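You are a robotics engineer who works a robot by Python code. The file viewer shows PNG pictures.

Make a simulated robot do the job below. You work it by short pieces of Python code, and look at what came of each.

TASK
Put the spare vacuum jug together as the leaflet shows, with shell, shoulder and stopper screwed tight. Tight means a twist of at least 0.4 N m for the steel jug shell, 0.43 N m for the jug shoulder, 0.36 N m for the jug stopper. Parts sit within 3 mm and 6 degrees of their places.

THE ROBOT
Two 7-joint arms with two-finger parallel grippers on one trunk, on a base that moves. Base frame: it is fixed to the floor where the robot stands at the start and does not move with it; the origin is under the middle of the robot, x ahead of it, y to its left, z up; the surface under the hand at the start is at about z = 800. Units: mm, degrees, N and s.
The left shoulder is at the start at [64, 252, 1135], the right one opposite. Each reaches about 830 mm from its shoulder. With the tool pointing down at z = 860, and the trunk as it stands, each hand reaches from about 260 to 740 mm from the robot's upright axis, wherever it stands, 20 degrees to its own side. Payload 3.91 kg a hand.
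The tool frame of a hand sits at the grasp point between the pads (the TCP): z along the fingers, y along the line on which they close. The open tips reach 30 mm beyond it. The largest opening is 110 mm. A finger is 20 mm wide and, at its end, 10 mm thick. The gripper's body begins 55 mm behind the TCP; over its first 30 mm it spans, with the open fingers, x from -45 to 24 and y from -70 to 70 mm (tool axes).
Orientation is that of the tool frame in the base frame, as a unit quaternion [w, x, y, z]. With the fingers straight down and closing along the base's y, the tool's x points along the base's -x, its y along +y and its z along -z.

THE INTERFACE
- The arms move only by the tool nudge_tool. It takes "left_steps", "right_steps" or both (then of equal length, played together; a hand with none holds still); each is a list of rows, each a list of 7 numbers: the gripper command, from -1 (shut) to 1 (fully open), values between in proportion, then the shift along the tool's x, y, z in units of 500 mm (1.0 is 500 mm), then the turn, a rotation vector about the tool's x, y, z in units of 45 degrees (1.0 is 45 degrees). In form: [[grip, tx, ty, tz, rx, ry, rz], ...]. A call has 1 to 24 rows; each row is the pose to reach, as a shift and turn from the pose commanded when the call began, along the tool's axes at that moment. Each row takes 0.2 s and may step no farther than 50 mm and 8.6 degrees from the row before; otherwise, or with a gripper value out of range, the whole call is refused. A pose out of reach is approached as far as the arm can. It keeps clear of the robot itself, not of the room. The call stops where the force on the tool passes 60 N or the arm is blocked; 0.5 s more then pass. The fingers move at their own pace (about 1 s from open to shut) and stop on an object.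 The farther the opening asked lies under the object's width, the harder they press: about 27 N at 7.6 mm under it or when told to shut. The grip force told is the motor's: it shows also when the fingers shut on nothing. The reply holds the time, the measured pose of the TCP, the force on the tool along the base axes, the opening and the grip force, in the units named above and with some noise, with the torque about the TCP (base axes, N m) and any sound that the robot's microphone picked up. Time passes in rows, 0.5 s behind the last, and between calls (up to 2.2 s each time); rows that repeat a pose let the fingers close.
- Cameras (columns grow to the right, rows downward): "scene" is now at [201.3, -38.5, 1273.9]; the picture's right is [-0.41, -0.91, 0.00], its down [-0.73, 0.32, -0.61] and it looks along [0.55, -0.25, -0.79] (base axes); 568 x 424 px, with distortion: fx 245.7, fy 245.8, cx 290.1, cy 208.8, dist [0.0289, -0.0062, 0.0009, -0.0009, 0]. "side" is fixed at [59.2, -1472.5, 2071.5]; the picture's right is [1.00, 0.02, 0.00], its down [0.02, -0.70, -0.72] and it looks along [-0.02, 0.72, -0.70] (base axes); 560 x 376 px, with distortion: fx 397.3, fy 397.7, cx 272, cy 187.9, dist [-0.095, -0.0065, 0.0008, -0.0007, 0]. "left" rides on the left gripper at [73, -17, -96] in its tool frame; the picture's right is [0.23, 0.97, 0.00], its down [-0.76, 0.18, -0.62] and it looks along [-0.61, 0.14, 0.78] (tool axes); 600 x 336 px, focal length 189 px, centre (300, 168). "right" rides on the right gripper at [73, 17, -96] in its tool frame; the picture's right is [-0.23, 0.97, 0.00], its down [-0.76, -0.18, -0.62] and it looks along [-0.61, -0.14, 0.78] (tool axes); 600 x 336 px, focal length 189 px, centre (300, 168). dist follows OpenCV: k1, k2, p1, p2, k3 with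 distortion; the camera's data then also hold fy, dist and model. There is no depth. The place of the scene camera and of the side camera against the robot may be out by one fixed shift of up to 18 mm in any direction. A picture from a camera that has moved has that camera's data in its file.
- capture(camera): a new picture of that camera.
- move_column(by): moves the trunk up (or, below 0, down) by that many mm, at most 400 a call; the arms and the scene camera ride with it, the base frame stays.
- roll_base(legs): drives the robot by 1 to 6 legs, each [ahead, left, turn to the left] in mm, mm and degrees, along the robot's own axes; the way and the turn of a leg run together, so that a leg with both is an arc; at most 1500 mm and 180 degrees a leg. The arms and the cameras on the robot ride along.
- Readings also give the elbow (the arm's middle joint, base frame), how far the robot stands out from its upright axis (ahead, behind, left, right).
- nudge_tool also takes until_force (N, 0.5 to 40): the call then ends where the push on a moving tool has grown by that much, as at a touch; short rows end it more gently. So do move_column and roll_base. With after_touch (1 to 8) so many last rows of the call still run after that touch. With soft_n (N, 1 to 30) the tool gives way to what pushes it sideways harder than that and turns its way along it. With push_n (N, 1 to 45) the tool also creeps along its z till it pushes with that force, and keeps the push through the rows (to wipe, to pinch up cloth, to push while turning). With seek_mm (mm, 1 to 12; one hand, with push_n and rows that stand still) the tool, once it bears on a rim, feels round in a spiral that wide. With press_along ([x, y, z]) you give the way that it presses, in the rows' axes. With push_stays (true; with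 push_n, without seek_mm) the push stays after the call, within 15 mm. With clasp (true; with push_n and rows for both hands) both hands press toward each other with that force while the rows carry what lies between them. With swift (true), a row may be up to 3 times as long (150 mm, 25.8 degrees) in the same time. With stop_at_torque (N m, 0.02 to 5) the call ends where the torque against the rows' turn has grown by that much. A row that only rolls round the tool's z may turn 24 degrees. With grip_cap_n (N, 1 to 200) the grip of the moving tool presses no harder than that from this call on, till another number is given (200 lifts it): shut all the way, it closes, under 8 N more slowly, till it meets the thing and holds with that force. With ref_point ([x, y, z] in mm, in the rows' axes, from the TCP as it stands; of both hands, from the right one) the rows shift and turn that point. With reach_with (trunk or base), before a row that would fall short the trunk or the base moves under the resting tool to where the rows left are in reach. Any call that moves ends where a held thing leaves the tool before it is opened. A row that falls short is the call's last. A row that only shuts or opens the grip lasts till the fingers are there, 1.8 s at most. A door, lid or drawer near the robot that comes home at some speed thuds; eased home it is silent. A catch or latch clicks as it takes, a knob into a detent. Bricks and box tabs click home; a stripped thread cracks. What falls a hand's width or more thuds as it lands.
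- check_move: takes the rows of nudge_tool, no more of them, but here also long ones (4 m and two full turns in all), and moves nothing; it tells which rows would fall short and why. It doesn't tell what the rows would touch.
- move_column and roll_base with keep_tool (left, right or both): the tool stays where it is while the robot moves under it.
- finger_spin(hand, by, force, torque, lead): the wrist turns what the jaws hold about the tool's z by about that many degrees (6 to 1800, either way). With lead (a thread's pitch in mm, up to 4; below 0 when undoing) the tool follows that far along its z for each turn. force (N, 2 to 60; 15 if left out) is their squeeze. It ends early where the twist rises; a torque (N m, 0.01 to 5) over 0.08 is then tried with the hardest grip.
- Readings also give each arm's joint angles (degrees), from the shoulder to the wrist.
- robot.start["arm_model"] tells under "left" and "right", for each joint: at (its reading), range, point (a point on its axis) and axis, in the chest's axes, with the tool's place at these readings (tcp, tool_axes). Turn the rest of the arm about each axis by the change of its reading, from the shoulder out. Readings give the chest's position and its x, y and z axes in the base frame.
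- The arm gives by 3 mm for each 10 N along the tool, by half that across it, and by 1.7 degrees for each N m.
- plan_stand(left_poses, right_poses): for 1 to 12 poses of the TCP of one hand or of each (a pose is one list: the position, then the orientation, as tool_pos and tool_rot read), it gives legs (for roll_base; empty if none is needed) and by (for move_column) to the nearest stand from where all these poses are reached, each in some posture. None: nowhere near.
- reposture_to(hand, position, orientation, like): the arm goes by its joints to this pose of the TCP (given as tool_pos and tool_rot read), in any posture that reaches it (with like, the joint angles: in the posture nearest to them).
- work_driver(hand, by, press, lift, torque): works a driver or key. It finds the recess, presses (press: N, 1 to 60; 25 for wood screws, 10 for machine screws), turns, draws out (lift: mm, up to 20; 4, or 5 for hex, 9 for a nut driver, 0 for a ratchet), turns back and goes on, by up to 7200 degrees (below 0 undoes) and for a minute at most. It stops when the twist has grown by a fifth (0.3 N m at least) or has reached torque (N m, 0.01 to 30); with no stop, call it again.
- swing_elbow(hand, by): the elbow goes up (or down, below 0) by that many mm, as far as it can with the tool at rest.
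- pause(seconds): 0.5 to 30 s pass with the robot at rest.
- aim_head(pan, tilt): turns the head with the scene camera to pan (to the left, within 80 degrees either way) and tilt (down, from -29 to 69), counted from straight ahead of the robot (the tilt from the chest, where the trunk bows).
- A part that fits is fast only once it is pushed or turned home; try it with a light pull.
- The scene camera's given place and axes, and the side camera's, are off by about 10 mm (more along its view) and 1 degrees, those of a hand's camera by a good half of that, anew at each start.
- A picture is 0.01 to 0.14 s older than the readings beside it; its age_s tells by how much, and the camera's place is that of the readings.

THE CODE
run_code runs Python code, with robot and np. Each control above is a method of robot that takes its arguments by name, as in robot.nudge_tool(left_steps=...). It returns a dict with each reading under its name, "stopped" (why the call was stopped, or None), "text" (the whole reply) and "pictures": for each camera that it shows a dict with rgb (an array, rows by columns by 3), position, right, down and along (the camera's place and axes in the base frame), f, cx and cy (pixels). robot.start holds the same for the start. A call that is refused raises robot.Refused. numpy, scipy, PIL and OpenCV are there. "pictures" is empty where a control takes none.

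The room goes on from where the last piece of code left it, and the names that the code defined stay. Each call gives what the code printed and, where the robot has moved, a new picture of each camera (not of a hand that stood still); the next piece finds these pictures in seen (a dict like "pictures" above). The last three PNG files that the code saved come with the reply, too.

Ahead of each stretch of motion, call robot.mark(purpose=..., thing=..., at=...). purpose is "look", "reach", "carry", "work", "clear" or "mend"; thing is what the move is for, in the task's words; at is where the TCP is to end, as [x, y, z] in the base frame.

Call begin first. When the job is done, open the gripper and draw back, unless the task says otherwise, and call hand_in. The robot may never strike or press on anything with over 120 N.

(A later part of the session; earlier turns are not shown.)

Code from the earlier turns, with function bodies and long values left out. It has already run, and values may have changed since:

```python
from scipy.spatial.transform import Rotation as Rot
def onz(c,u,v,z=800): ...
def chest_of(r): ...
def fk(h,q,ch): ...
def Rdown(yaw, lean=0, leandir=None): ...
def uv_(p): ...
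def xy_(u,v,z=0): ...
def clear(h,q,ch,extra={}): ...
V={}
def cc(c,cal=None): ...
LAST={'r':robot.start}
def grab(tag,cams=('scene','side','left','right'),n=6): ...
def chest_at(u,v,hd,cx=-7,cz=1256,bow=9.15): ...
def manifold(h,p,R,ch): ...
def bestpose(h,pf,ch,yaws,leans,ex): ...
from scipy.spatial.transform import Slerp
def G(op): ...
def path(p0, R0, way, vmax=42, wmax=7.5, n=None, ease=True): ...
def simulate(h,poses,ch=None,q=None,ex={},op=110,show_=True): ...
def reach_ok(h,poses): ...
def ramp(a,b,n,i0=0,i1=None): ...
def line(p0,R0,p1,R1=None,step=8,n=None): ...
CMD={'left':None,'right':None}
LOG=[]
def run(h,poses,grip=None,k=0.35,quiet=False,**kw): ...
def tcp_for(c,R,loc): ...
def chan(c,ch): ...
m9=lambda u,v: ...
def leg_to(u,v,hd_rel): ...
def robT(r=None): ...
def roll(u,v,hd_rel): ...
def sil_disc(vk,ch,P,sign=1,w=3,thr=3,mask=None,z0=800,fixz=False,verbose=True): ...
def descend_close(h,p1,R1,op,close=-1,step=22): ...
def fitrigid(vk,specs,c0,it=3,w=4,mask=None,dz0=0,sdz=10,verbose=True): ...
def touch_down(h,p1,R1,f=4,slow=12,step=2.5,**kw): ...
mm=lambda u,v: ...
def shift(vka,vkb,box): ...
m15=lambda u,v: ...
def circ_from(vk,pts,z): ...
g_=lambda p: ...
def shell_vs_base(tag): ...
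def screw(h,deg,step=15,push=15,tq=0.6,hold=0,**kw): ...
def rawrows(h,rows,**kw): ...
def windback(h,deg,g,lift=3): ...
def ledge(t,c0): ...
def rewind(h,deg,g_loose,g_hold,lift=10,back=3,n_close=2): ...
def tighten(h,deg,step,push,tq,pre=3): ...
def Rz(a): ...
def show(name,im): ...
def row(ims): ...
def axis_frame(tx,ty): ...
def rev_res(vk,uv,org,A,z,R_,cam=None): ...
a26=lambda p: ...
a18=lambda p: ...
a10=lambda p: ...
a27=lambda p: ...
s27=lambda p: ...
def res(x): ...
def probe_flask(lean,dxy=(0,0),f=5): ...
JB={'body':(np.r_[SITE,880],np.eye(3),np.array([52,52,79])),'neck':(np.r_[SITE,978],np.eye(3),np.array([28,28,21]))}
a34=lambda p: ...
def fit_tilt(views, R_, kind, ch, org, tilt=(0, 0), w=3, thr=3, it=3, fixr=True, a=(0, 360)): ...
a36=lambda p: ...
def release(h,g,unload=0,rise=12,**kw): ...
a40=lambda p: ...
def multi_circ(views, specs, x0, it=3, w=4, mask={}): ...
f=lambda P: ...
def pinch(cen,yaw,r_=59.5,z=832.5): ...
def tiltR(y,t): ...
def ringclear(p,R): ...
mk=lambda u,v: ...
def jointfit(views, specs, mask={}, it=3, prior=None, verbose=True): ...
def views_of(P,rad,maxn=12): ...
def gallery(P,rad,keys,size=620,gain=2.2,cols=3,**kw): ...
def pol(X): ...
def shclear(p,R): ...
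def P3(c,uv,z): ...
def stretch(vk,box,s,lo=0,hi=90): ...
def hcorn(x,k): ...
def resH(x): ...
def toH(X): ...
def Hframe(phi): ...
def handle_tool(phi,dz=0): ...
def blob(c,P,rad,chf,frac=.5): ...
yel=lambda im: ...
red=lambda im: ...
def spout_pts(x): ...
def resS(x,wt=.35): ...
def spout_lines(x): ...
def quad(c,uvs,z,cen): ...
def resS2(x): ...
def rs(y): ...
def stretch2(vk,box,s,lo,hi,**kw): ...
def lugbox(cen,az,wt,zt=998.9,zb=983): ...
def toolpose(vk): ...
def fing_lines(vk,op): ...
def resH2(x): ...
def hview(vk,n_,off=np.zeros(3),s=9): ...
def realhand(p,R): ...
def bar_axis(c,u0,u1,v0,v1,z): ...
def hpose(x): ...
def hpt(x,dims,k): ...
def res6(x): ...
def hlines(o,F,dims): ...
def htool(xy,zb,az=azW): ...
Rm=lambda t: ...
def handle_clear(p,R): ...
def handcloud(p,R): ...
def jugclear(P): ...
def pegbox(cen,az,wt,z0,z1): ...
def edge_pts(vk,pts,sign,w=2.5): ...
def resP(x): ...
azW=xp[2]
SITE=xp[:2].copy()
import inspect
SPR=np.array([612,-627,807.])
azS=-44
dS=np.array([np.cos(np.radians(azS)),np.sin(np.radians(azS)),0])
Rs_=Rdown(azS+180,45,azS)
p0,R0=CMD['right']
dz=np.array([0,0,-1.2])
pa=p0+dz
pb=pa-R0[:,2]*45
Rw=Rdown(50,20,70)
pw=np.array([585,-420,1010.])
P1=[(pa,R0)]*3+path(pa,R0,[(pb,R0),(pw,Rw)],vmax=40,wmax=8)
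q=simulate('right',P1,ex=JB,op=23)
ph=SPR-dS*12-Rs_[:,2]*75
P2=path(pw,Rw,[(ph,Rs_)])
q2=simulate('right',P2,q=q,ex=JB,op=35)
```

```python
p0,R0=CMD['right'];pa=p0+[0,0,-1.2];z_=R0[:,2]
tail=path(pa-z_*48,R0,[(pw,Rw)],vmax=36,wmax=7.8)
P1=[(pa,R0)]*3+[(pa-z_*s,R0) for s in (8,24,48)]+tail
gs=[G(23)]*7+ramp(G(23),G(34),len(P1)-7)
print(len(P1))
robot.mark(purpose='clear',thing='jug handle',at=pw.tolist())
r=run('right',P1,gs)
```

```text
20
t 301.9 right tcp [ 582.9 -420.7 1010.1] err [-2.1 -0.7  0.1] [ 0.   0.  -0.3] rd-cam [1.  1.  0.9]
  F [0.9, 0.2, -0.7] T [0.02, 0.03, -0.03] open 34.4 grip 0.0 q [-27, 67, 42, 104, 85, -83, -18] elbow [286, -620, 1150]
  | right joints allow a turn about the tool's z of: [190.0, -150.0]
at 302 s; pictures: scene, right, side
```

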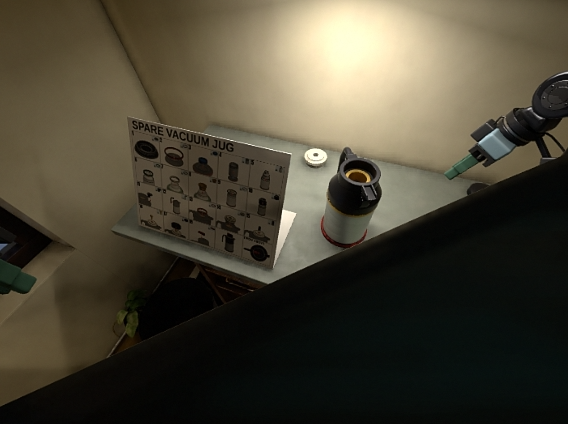

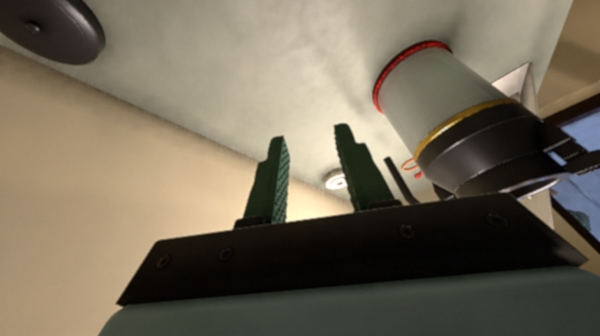

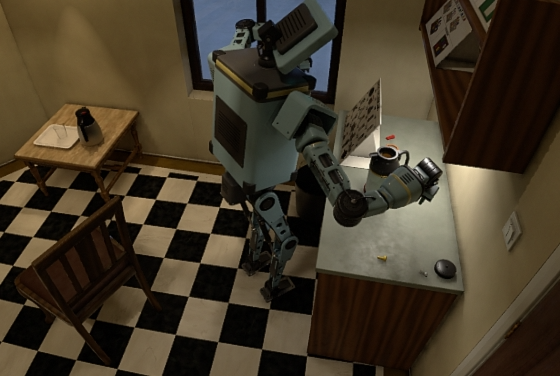

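```python
grab('80',('scene','side','right'))
ORG=np.array([636.3,117.8]);STP=np.array([780,-80.]);LEV=np.array([648,207.])
print(uv_(ORG),uv_(STP),uv_(LEV),uv_(SITE))
uW=np.array([np.cos(np.radians(azW)),np.sin(np.radians(azW))])
JB['handle']=(np.r_[SITE+80*uW,955],Rz(azW).T,np.array([35,10,67]));JB['spout']=(np.r_[SITE-62*uW,1018],Rz(azW).T,np.array([20,11,14]))
for hd in(-35,-43,-50,-58):
    ch=chest_at(-287,537,hd);print('hd',hd)
    print('  ring',bestpose('left',lambda y:np.r_[ORG,831],ch,range(-60,61,40),(0,),JB))
    print('  stopper',bestpose('left',lambda y:np.r_[STP,850],ch,range(-60,61,40),(0,),JB))
    print('  jug hi',bestpose('left',lambda y:np.r_[SITE,1100],ch,range(-60,61,40),(0,),{}))
```

```text
[285.87521023 783.25563506] [464.67745081 616.5094544 ] [280.33987317 873.04923196] [223.74058628 460.5246237 ]
hd -35
  ring (-11, 60, 0, [109, 75, -146, 94, 89, -43, 125], 1245, 'leaflet')
  stopper (-999,)
  jug hi (53, 60, 0, [142, 29, -146, 102, 126, -58, 149], 1439, 'cabinet')
hd -43
  ring (19, 60, 0, [-50, 124, -18, 99, 137, -10, 100], 1319, 'leaflet')
  stopper (34, -20, 0, [96, 45, -146, 44, 138, -52, 17], 1213, 'wall')
  jug hi (52, -20, 0, [76, 52, -53, 110, 82, -112, 86], 1180, 'cabinet')
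hd -50
  ring (24, 60, 0, [-44, 120, -32, 102, 163, -5, 73], 1324, 'leaflet')
  stopper (34, -20, 0, [100, 58, -146, 55, 130, -48, 22], 1231, 'wall')
  jug hi (50, 20, 0, [66, 61, -42, 117, 84, -113, 129], 1173, 'cabinet')
hd -58
  ring (24, 60, 0, [-9, 108, -63, 105, 113, -8, 115], 1324, 'leaflet')
  stopper (34, -20, 0, [29, 75, -40, 64, 85, -67, 32], 1162, 'wall')
  jug hi (48, 20, 0, [44, 70, -19, 124, 86, -114, 131], 1167, 'cabinet')
at 302 s; pictures: none, as the robot has not moved
```

```python
for nm,P,r_ in [('a',(780,-80,815),55),('b',(648,207,805),45),('c',(636.3,117.8,803),45)]:
    vs=views_of(P,r_,9);print(P,[(x[0],x[1],x[3]) for x in vs])
    show(nm+'.png',gallery(P,r_,[x[1] for x in vs[:6]],gain=1.3))
```

```text
(780, -80, 815) [(249, 'right39c', [-113, -178, 133]), (362, 'right26c', [-232, -17, 277]), (410, 'right25', [-326, -74, 237]), (460, 'right17', [-389, -104, 222]), (461, 'right54c', [-346, -138, 271]), (462, 'right53c', [-347, -140, 271]), (462, 'right55c', [-346, -141, 272]), (467, 'right52c', [-347, -142, 278]), (469, 'right41c', [-350, -142, 277])]
(648, 207, 805) [(407, 'left2', [-392, -62, 89]), (430, 'right26c', [-100, -304, 287]), (491, 'left0', [-287, -222, 331]), (539, 'left3', [-330, 32, 425]), (550, 'right49c', [-208, -397, 319]), (551, 'right48c', [-208, -397, 321]), (553, 'right66c', [-207, -403, 317]), (554, 'right65c', [-86, -446, 317]), (554, 'right77c', [-107, -492, 230])]
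(636.3, 117.8, 803) [(175, 'left5', [49, 17, 167]), (371, 'right26c', [-88, -215, 289]), (393, 'left2', [-381, 28, 91]), (452, 'left0', [-275, -133, 333]), (474, 'right77c', [-95, -403, 232]), (475, 'right78c', [-95, -403, 234]), (476, 'right79', [-96, -403, 234]), (481, 'right36c', [-188, -344, 279]), (481, 'right37c', [-188, -344, 278])]
at 302 s; pictures: a.png, b.png, c.png
```

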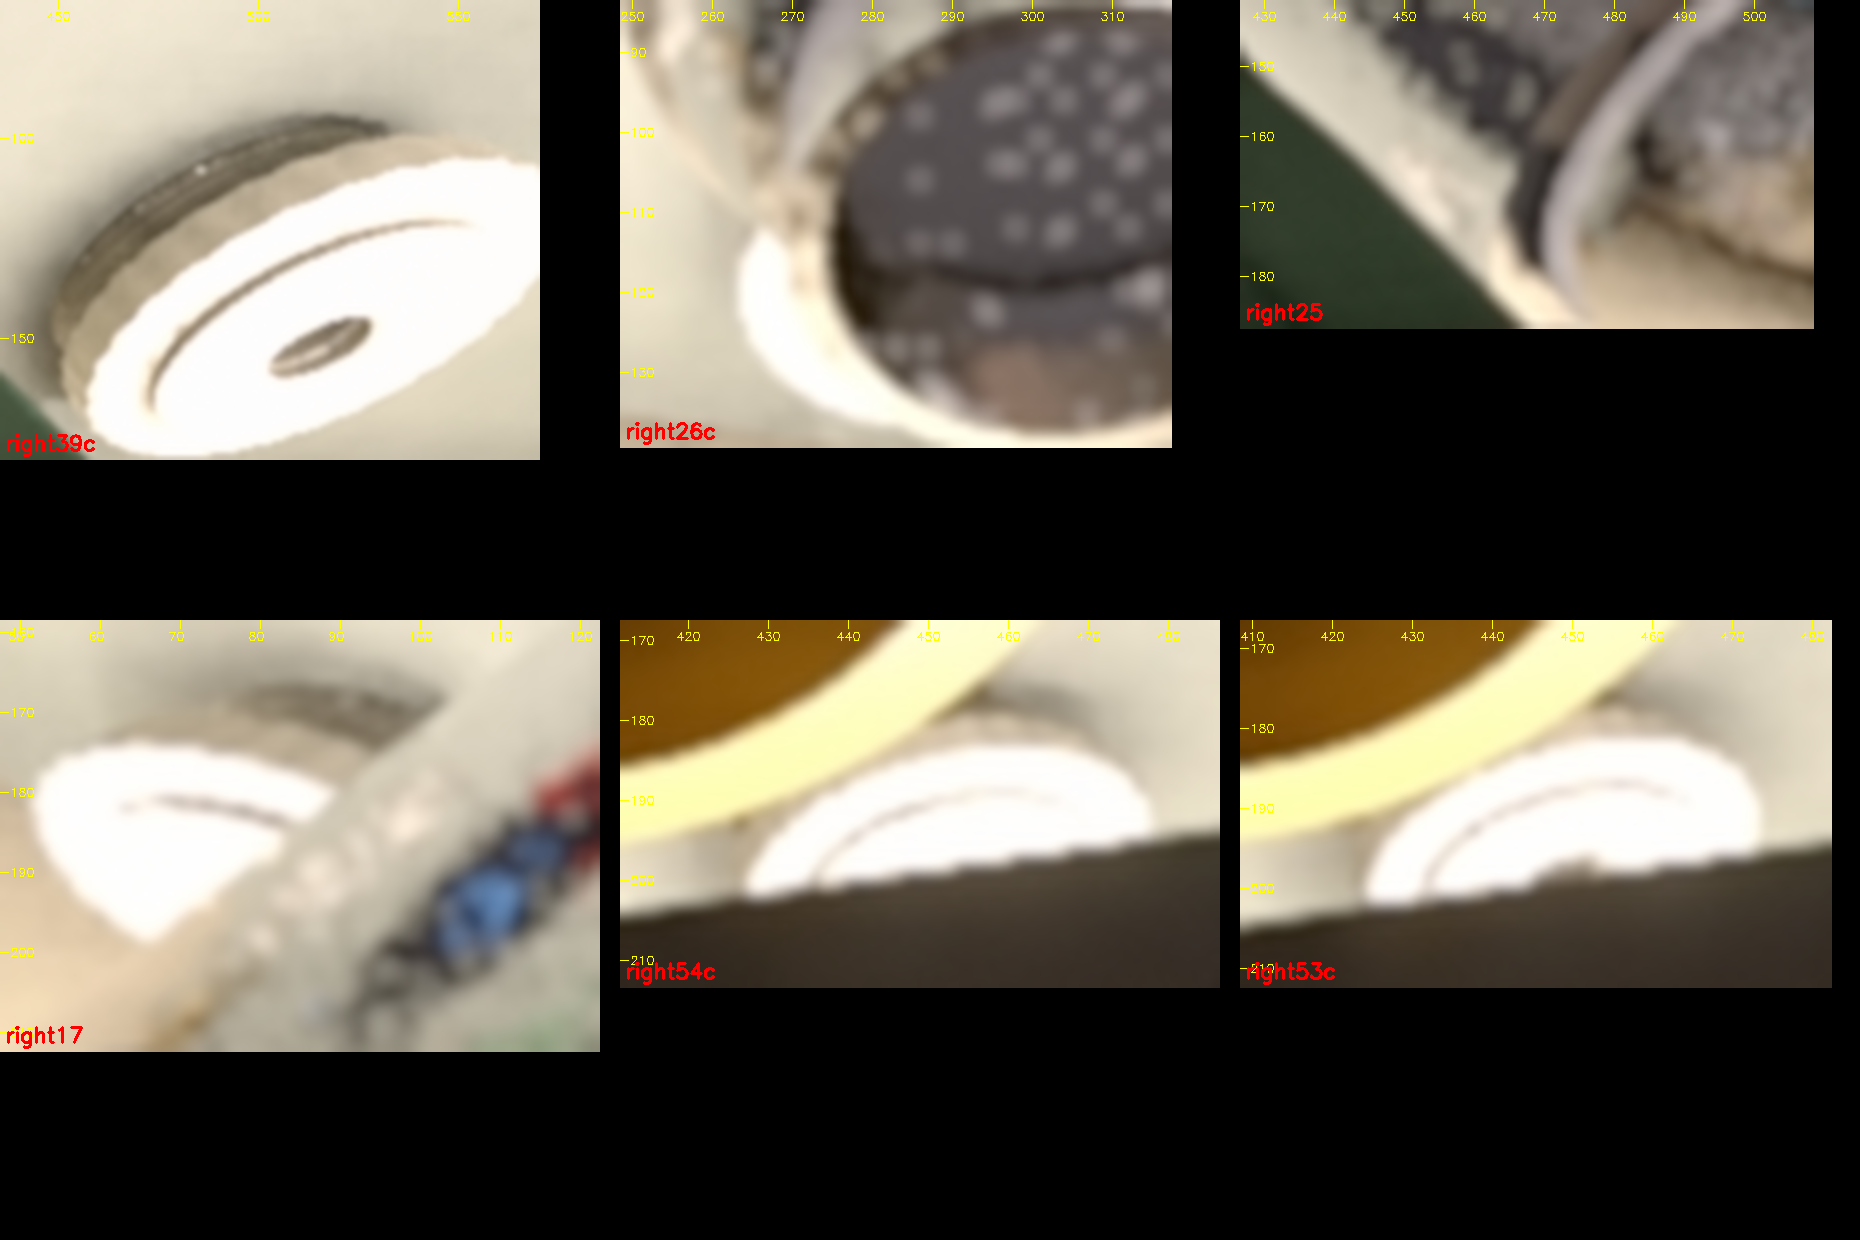

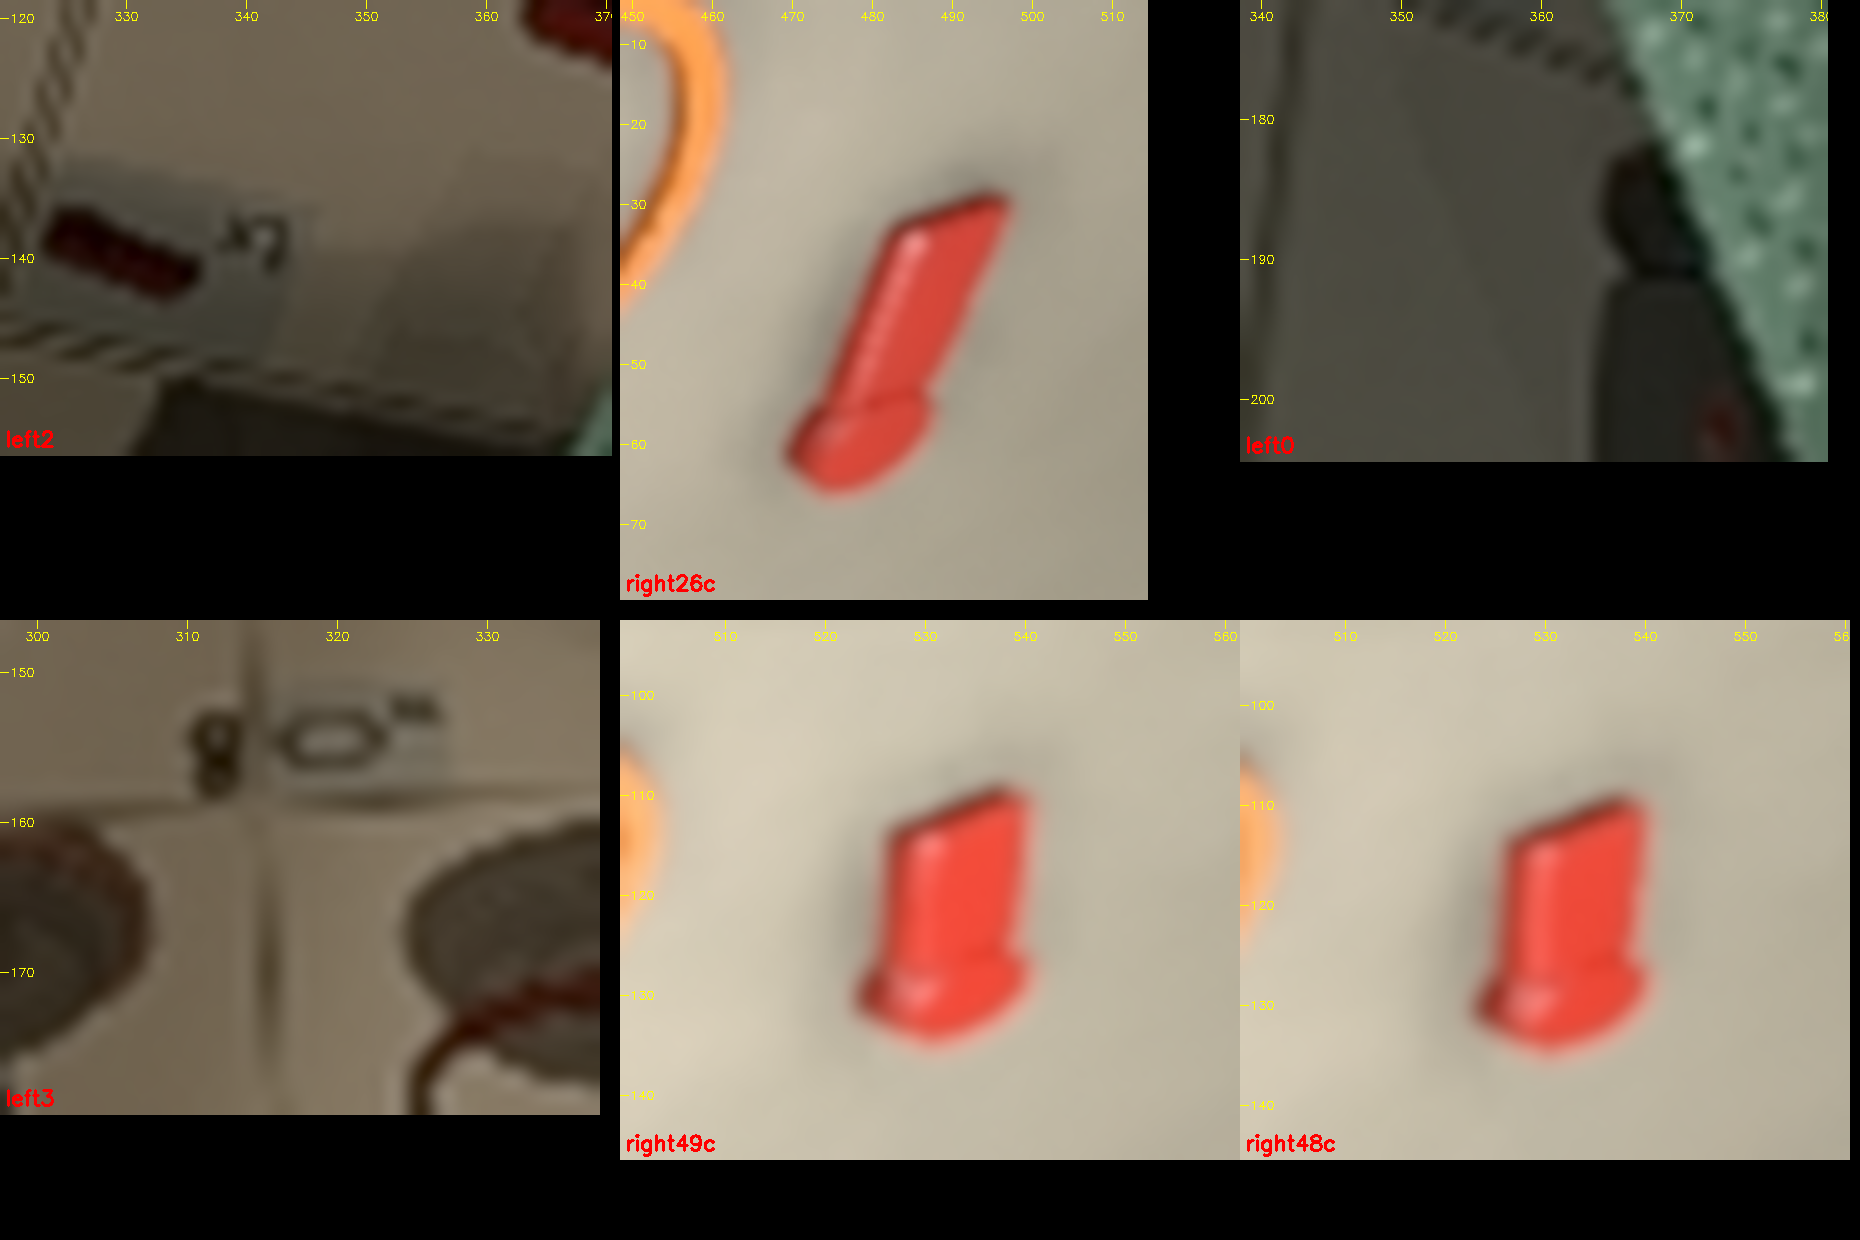

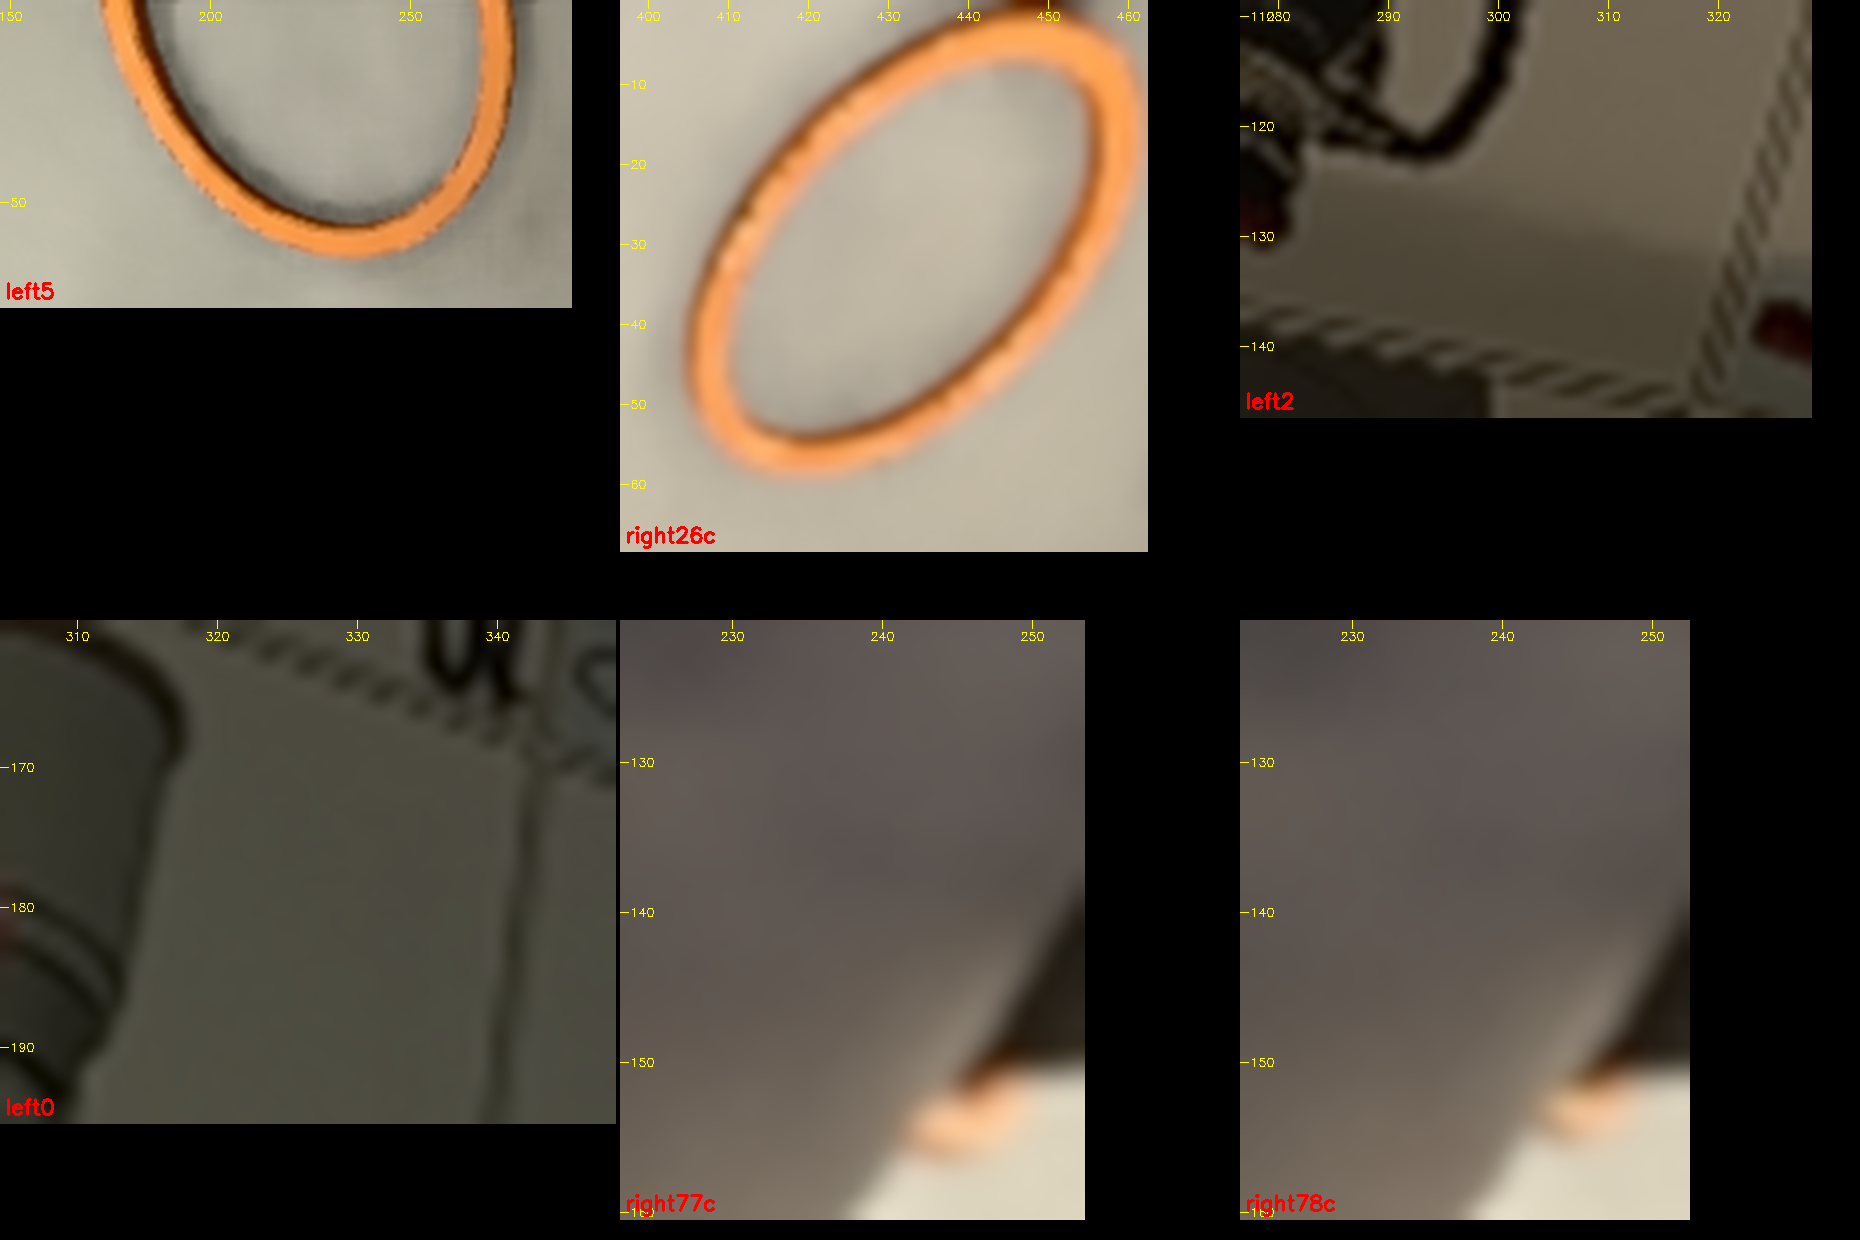

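```python
chR=chest_of(LAST['r']);qL=np.array(LAST['r']['left_joint angles'])
def left_at(ch):
    p,R,_=fk('left',qL,ch);return p,R
def route_ring(p0,R0,Rg,pg):
    Rm=Slerp([0,1],Rot.from_matrix([R0,Rg]))
    return path(p0,R0,[(xy_(275,560,1070),Rm(.35).as_matrix()),(xy_(310,720,985),Rm(.85).as_matrix()),(pg+[0,0,55],Rg)])
for hd in(-45,-52,-58):
    ch=chest_at(-287,537,hd);p0,R0=left_at(ch)
    print('hd',hd,p0.round(),uv_(p0).round(),np.degrees(np.arctan2(-R0[1,0],-R0[0,0])).round())
    for yaw in(-100,-70,-40):
      for lean in(0,-8):
        Rg=Rdown(yaw,lean,-11);pg=tcp_for(np.r_[ORG,802],Rg,np.array([0,0,29.]))
        P=route_ring(p0,R0,Rg,pg);P+=line(P[-1][0],Rg,pg,n=3)
        print(' yaw',yaw,'lean',lean,end=' ');simulate('left',P,ch=ch,q=qL,ex=JB,op=20)
```

```text
hd -45 [ 425. -182. 1109.] [136. 449.] -80.0
 yaw -100 lean 0 rows 17 end q [  82.   94. -118.  100.   81.  -46.  -34.] elbow [ 519.  303. 1238.] {'leaflet': (-13, 16), 'cabinet': (27, 4), 'wall': (158, 8), 'counter': (1, 16), 'body': (75, 4), 'neck': (25, 3), 'handle': (39, 3), 'spout': (42, 1)}
 yaw -100 lean -8 rows 17 end q [  80.   91. -115.   93.   95.  -52.  -45.] elbow [ 529.  287. 1233.] {'leaflet': (3, 16), 'cabinet': (23, 4), 'wall': (149, 8), 'counter': (-2, 16), 'body': (75, 4), 'neck': (25, 3), 'handle': (39, 3), 'spout': (42, 1)}
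 yaw -70 lean 0 rows 17 end q [  82.   94. -118.  100.   81.  -46.   -4.] elbow [ 519.  303. 1238.] {'leaflet': (-13, 16), 'cabinet': (27, 4), 'wall': (156, 8), 'counter': (1, 16), 'body': (74, 4), 'neck': (24, 3), 'handle': (41, 3), 'spout': (41, 1)}
 yaw -70 lean -8 rows 17 end q [  81.   91. -116.   93.   95.  -52.  -15.] elbow [ 529.  287. 1233.] {'leaflet': (3, 16), 'cabinet': (22, 4), 'wall': (148, 8), 'counter': (-2, 16), 'body': (75, 5), 'neck': (25, 3), 'handle': (40, 3), 'spout': (42, 1)}
 yaw -40 lean 0 rows 17 end q [  83.   94. -118.  100.   81.  -46.   26.] elbow [ 519.  303. 1238.] {'leaflet': (-13, 16), 'cabinet': (27, 4), 'wall': (160, 8), 'counter': (1, 16), 'body': (73, 4), 'neck': (24, 3), 'handle': (41, 3), 'spout': (41, 1)}
 yaw -40 lean -8 rows 17 end q [  81.   91. -116.   93.   95.  -52.   15.] elbow [ 529.  287. 1233.] {'leaflet': (3, 16), 'cabinet': (22, 4), 'wall': (152, 8), 'counter': (-2, 16), 'body': (73, 5), 'neck': (24, 3), 'handle': (42, 3), 'spout': (41, 1)}
hd -52 [ 402. -229. 1109.] [122. 398.] -87.0
 yaw -100 lean 0 rows 18 end q [  91.  105. -128.  103.   79.  -45.  -35.] elbow [ 519.  296. 1243.] {'leaflet': (-12, 17), 'cabinet': (19, 0), 'wall': (158, 9), 'counter': (1, 17), 'body': (75, 5), 'neck': (23, 4), 'handle': (34, 4), 'spout': (38, 2)}
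 yaw -100 lean -8 rows 18 end q [  90.  101. -127.   96.   94.  -49.  -46.] elbow [ 532.  278. 1242.] {'leaflet': (7, 17), 'cabinet': (19, 0), 'wall': (150, 10), 'counter': (-2, 17), 'body': (75, 5), 'neck': (23, 4), 'handle': (34, 4), 'spout': (38, 2)}
 yaw -70 lean 0 rows 18 end q [  92.  105. -129.  103.   79.  -45.   -5.] elbow [ 518.  297. 1243.] {'leaflet': (-12, 17), 'cabinet': (18, 0), 'wall': (157, 9), 'counter': (1, 17), 'body': (74, 5), 'neck': (22, 4), 'handle': (35, 4), 'spout': (38, 2)}
 yaw -70 lean -8 rows 18 end q [  90.  101. -127.   96.   94.  -49.  -16.] elbow [ 532.  278. 1242.] {'leaflet': (6, 17), 'cabinet': (19, 0), 'wall': (148, 10), 'counter': (-2, 17), 'body': (75, 5), 'neck': (23, 4), 'handle': (35, 4), 'spout': (38, 2)}
 yaw -40 lean 0 rows 18 end q [  92.  105. -129.  103.   79.  -45.   24.] elbow [ 518.  297. 1242.] {'leaflet': (-12, 17), 'cabinet': (18, 0), 'wall': (160, 9), 'counter': (1, 17), 'body': (74, 5), 'neck': (22, 4), 'handle': (36, 4), 'spout': (38, 2)}
 yaw -40 lean -8 rows 18 end q [  90.  101. -127.   96.   94.  -50.   14.] elbow [ 532.  278. 1241.] {'leaflet': (6, 17), 'cabinet': (19, 0), 'wall': (151, 9), 'counter': (-2, 17), 'body': (74, 5), 'neck': (23, 4), 'handle': (36, 4), 'spout': (38, 2)}
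hd -58 [ 377. -267. 1109.] [105. 356.] -93.0
 yaw -100 lean 0 rows 19 end q [ 102.  119. -135.  105.   76.  -50.  -39.] elbow [ 498.  303. 1225.] {'leaflet': (-22, 18), 'cabinet': (8, 0), 'wall': (159, 10), 'counter': (1, 18), 'body': (75, 6), 'neck': (21, 5), 'handle': (32, 5), 'spout': (36, 3)}
 yaw -100 lean -8 rows 19 end q [ 101.  114. -134.   98.   89.  -54.  -48.] elbow [ 518.  283. 1228.] {'leaflet': (-1, 18), 'cabinet': (8, 0), 'wall': (150, 11), 'counter': (-2, 18), 'body': (75, 6), 'neck': (22, 5), 'handle': (31, 5), 'spout': (36, 3)}
 yaw -70 lean 0 rows 19 end q [ 102.  119. -135.  105.   75.  -50.  -10.] elbow [ 497.  304. 1224.] {'leaflet': (-23, 18), 'cabinet': (8, 0), 'wall': (157, 10), 'counter': (1, 18), 'body': (74, 6), 'neck': (21, 5), 'handle': (32, 5), 'spout': (36, 3)}
 yaw -70 lean -8 rows 19 end q [ 101.  114. -134.   98.   89.  -54.  -18.] elbow [ 517.  283. 1228.] {'leaflet': (-1, 18), 'cabinet': (8, 0), 'wall': (148, 11), 'counter': (-2, 18), 'body': (75, 6), 'neck': (22, 5), 'handle': (32, 5), 'spout': (36, 3)}
 yaw -40 lean 0 rows 19 end q [ 103.  119. -135.  105.   75.  -51.   20.] elbow [ 496.  305. 1222.] {'leaflet': (-24, 18), 'cabinet': (7, 0), 'wall': (159, 10), 'counter': (1, 18), 'body': (74, 6), 'neck': (21, 5), 'handle': (33, 5), 'spout': (36, 3)}
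 yaw -40 lean -8 rows 19 end q [ 101.  114. -135.   98.   89.  -54.   12.] elbow [ 517.  284. 1227.] {'leaflet': (-2, 18), 'cabinet': (8, 0), 'wall': (151, 10), 'counter': (-2, 18), 'body': (74, 6), 'neck': (21, 5), 'handle': (33, 5), 'spout': (36, 3)}
at 302 s; pictures: none, as the robot has not moved
```

```python
for hd in(-42,-46,-50):
  ch=chest_at(-287,537,hd)
  for lean in(0,-8):
    Rg=Rdown(-70,lean,-11);pg=tcp_for(np.r_[ORG,802],Rg,np.array([0,0,29.]))
    print('hd',hd,'lean',lean)
    out=[]
    for q in manifold('left',pg,Rg,ch):
        cl=clear('left',q,ch,JB);el=fk('left',q,ch)[2][3]
        out.append((q.round().astype(int).tolist(),int(el[2]),uv_(el).round().astype(int).tolist(),round(cl['leaflet']),round(cl['cabinet'])))
    for o in sorted(out,key=lambda o:-o[0][0])[::2]: print('   ',o)
print(robot.start['arm_model']['left']['range'])
for l in LOG:
    if l[0]=='left': print(l[1].round(),uv_(l[1]).round())
```

```text
hd -42 lean 0
    ([123, 89, -157, 99, 82, -47, -5], 1233, [132, 946], -15, 143)
    ([117, 89, -152, 99, 82, -47, -5], 1233, [132, 946], -16, 143)
    ([112, 90, -146, 99, 82, -47, -5], 1232, [132, 947], -16, 144)
    ([112, 90, -146, 99, 82, -47, -5], 1232, [132, 947], -16, 144)
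    ([103, 90, -137, 99, 82, -47, -5], 1232, [131, 947], -16, 144)
    ([92, 90, -126, 99, 82, -47, -5], 1232, [131, 947], -16, 145)
    ([80, 90, -114, 99, 82, -47, -5], 1231, [131, 947], -16, 145)
    ([69, 90, -103, 99, 82, -48, -5], 1231, [131, 947], -16, 145)
    ([58, 90, -92, 99, 82, -48, -5], 1231, [131, 948], -16, 145)
    ([47, 90, -80, 99, 82, -48, -5], 1231, [131, 948], -16, 146)
    ([35, 90, -69, 99, 82, -48, -5], 1230, [130, 948], -17, 146)
    ([24, 90, -58, 99, 82, -48, -5], 1230, [130, 948], -17, 146)
    ([13, 90, -46, 99, 82, -48, -5], 1230, [130, 948], -17, 146)
    ([1, 90, -35, 99, 81, -48, -5], 1229, [130, 948], -17, 147)
    ([-10, 89, -24, 99, 81, -48, -5], 1228, [129, 949], -17, 148)
    ([-15, 89, -18, 99, 81, -48, -5], 1228, [129, 949], -18, 149)
    ([-19, 60, 14, 99, 60, -79, -17], 1095, [48, 965], -60, 231)
    ([-21, 64, 12, 99, 64, -74, -14], 1116, [59, 970], -60, 222)
    ([-25, 73, 7, 99, 70, -65, -10], 1158, [84, 972], -48, 202)
    ([-27, 77, 5, 99, 73, -61, -8], 1178, [96, 969], -40, 190)
    ([-29, 86, -1, 99, 79, -52, -6], 1214, [119, 957], -24, 163)
hd -42 lean -8
    ([110, 84, -146, 91, 98, -50, -16], 1237, [151, 925], 5, 125)
    ([100, 85, -134, 91, 96, -52, -15], 1232, [148, 929], 3, 130)
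    ([89, 86, -123, 91, 95, -53, -15], 1228, [145, 932], 1, 134)
    ([78, 86, -111, 91, 94, -54, -15], 1225, [143, 934], 0, 137)
    ([67, 87, -99, 91, 94, -54, -15], 1222, [141, 935], -1, 140)
    ([56, 87, -88, 91, 93, -55, -15], 1220, [140, 937], -2, 143)
    ([45, 87, -76, 91, 92, -56, -15], 1217, [138, 938], -3, 146)
    ([34, 86, -64, 91, 92, -57, -15], 1214, [136, 940], -4, 149)
    ([24, 86, -53, 91, 91, -57, -15], 1211, [134, 941], -6, 152)
    ([13, 85, -41, 91, 90, -59, -15], 1206, [131, 944], -8, 157)
    ([3, 84, -29, 91, 88, -61, -15], 1198, [126, 947], -12, 165)
    ([-1, 40, 24, 91, 44, -104, -34], 1005, [28, 894], -60, 252)
    ([-3, 44, 21, 91, 49, -101, -31], 1019, [34, 908], -61, 249)
    ([-6, 81, -17, 91, 85, -64, -15], 1185, [118, 951], -19, 176)
    ([-9, 78, -11, 91, 83, -66, -16], 1174, [112, 954], -26, 182)
    ([-10, 60, 10, 91, 66, -86, -21], 1088, [65, 949], -64, 225)
    ([-12, 75, -6, 91, 80, -70, -16], 1160, [104, 956], -34, 190)
    ([-12, 68, 3, 91, 73, -78, -18], 1125, [85, 957], -53, 209)
hd -46 lean 0
    ([115, 99, -146, 101, 78, -51, -6], 1218, [121, 954], -22, 159)
    ([103, 97, -137, 101, 80, -48, -5], 1229, [129, 948], -17, 148)
    ([91, 96, -126, 101, 81, -46, -5], 1236, [134, 944], -14, 140)
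    ([79, 95, -116, 101, 82, -45, -4], 1241, [138, 940], -12, 135)
    ([67, 95, -105, 101, 82, -44, -4], 1245, [141, 937], -10, 130)
    ([56, 95, -94, 101, 83, -43, -4], 1249, [144, 935], -8, 126)
    ([44, 95, -83, 101, 84, -42, -4], 1252, [146, 932], -6, 122)
    ([32, 95, -73, 101, 84, -41, -4], 1256, [149, 929], -5, 119)
    ([20, 95, -62, 101, 85, -39, -3], 1260, [152, 925], -3, 114)
    ([9, 96, -51, 101, 86, -38, -3], 1264, [156, 921], -1, 109)
    ([-3, 97, -41, 101, 88, -36, -3], 1271, [161, 914], 2, 102)
    ([-16, 100, -32, 101, 90, -32, -3], 1280, [169, 903], 6, 92)
    ([-27, 104, -25, 101, 94, -27, -3], 1293, [181, 883], 10, 77)
    ([-36, 111, -23, 101, 102, -20, -6], 1307, [196, 854], 15, 60)
    ([-42, 116, -23, 101, 113, -14, -12], 1316, [207, 827], 18, 49)
    ([-45, 119, -23, 101, 125, -11, -21], 1319, [213, 809], 20, 42)
    ([-47, 121, -24, 101, 136, -9, -31], 1321, [216, 797], 21, 39)
    ([-48, 123, -24, 101, 148, -7, -42], 1322, [219, 788], 22, 36)
hd -46 lean -8
    ([112, 93, -146, 94, 93, -53, -15], 1228, [145, 932], 1, 134)
    ([101, 93, -135, 94, 94, -52, -15], 1231, [148, 930], 3, 130)
    ([89, 92, -124, 94, 95, -51, -15], 1234, [149, 928], 4, 128)
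    ([78, 92, -113, 94, 95, -51, -15], 1235, [150, 927], 4, 126)
    ([66, 92, -102, 94, 95, -50, -15], 1237, [152, 926], 5, 124)
    ([55, 92, -91, 94, 96, -50, -16], 1238, [152, 925], 6, 123)
    ([43, 92, -80, 94, 96, -50, -16], 1240, [153, 924], 6, 121)
    ([32, 92, -69, 94, 97, -49, -16], 1241, [154, 923], 7, 120)
    ([20, 92, -58, 94, 97, -49, -16], 1243, [156, 921], 8, 118)
    ([8, 92, -47, 94, 98, -48, -16], 1245, [157, 920], 8, 116)
    ([-3, 93, -36, 94, 99, -47, -16], 1248, [159, 917], 10, 112)
    ([-15, 95, -26, 94, 100, -46, -16], 1253, [163, 912], 12, 106)
    ([-27, 98, -17, 94, 104, -42, -18], 1264, [172, 901], 17, 94)
    ([-36, 103, -15, 94, 112, -36, -21], 1281, [186, 879], 25, 76)
    ([-42, 109, -15, 94, 123, -30, -26], 1295, [199, 852], 32, 59)
    ([-45, 114, -17, 94, 135, -26, -34], 1304, [209, 828], 37, 48)
    ([-48, 119, -19, 94, 147, -23, -43], 1309, [216, 807], 41, 40)
    ([-51, 122, -20, 94, 159, -21, -52], 1312, [221, 789], 42, 35)
hd -50 lean 0
    ([122, 112, -146, 102, 72, -59, -10], 1186, [96, 962], -38, 187)
    ([114, 108, -143, 102, 75, -54, -8], 1206, [110, 956], -29, 174)
    ([102, 104, -136, 102, 78, -49, -6], 1228, [126, 947], -19, 151)
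    ([90, 102, -127, 102, 80, -45, -5], 1242, [137, 938], -12, 135)
    ([78, 100, -117, 102, 82, -42, -4], 1252, [145, 931], -7, 124)
    ([66, 100, -107, 102, 83, -39, -4], 1260, [152, 924], -3, 115)
    ([53, 99, -97, 102, 84, -37, -3], 1266, [157, 918], 0, 107)
    ([41, 99, -87, 102, 86, -35, -3], 1273, [163, 912], 3, 100)
    ([29, 99, -77, 102, 87, -33, -3], 1278, [168, 905], 6, 94)
    ([17, 100, -67, 102, 89, -31, -3], 1284, [174, 897], 8, 86)
    ([5, 101, -57, 102, 91, -28, -3], 1291, [180, 888], 10, 78)
    ([-7, 103, -48, 102, 93, -25, -3], 1299, [189, 874], 13, 69)
    ([-19, 106, -40, 102, 98, -20, -4], 1308, [199, 855], 16, 57)
    ([-29, 110, -35, 102, 105, -15, -8], 1316, [210, 831], 19, 45)
    ([-35, 114, -33, 102, 116, -10, -15], 1320, [218, 811], 21, 37)
    ([-39, 116, -32, 102, 128, -8, -25], 1322, [223, 797], 23, 32)
    ([-41, 118, -32, 102, 140, -6, -35], 1323, [225, 788], 23, 30)
    ([-42, 119, -32, 102, 151, -6, -46], 1323, [227, 782], 24, 28)
    ([-44, 120, -32, 102, 163, -5, -57], 1324, [229, 776], 24, 26)
hd -50 lean -8
    ([118, 104, -146, 96, 87, -58, -16], 1208, [130, 940], -7, 157)
    ([108, 101, -140, 96, 90, -55, -16], 1223, [140, 933], -1, 141)
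    ([96, 99, -131, 96, 93, -51, -16], 1234, [149, 926], 4, 128)
    ([84, 98, -121, 96, 95, -49, -16], 1242, [155, 921], 7, 119)
    ([72, 97, -111, 96, 97, -47, -16], 1249, [159, 916], 10, 112)
    ([60, 97, -101, 96, 98, -46, -16], 1254, [163, 912], 12, 106)
    ([48, 96, -90, 96, 100, -44, -17], 1258, [167, 908], 14, 101)
    ([36, 97, -80, 96, 101, -43, -17], 1262, [171, 903], 16, 96)
    ([24, 97, -69, 96, 103, -41, -18], 1267, [174, 898], 19, 91)
    ([12, 98, -59, 96, 105, -39, -18], 1272, [179, 892], 21, 85)
    ([0, 99, -49, 96, 108, -37, -19], 1278, [184, 884], 24, 78)
    ([-12, 101, -40, 96, 112, -34, -21], 1286, [191, 873], 28, 69)
    ([-23, 104, -33, 96, 118, -30, -25], 1295, [201, 856], 33, 58)
    ([-32, 108, -30, 96, 128, -26, -30], 1304, [211, 835], 38, 46)
    ([-38, 112, -28, 96, 139, -23, -38], 1310, [219, 814], 42, 37)
    ([-42, 115, -28, 96, 151, -20, -47], 1313, [225, 795], 43, 30)
    ([-46, 118, -28, 96, 162, -19, -57], 1315, [230, 779], 45, 25)
[[-66.0, 170.0], [-23.0, 147.0], [-147.0, 147.0], [2.0, 144.0], [-164.0, 164.0], [-115.0, 115.0], [-172.0, 172.0]]
[ 544. -285.  884.] [272. 370.]
[ 542. -287.  855.] [270. 368.]
[ 540. -287.  874.] [268. 368.]
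[ 425. -165. 1115.] [132. 465.]
at 302 s; pictures: none, as the robot has not moved
```

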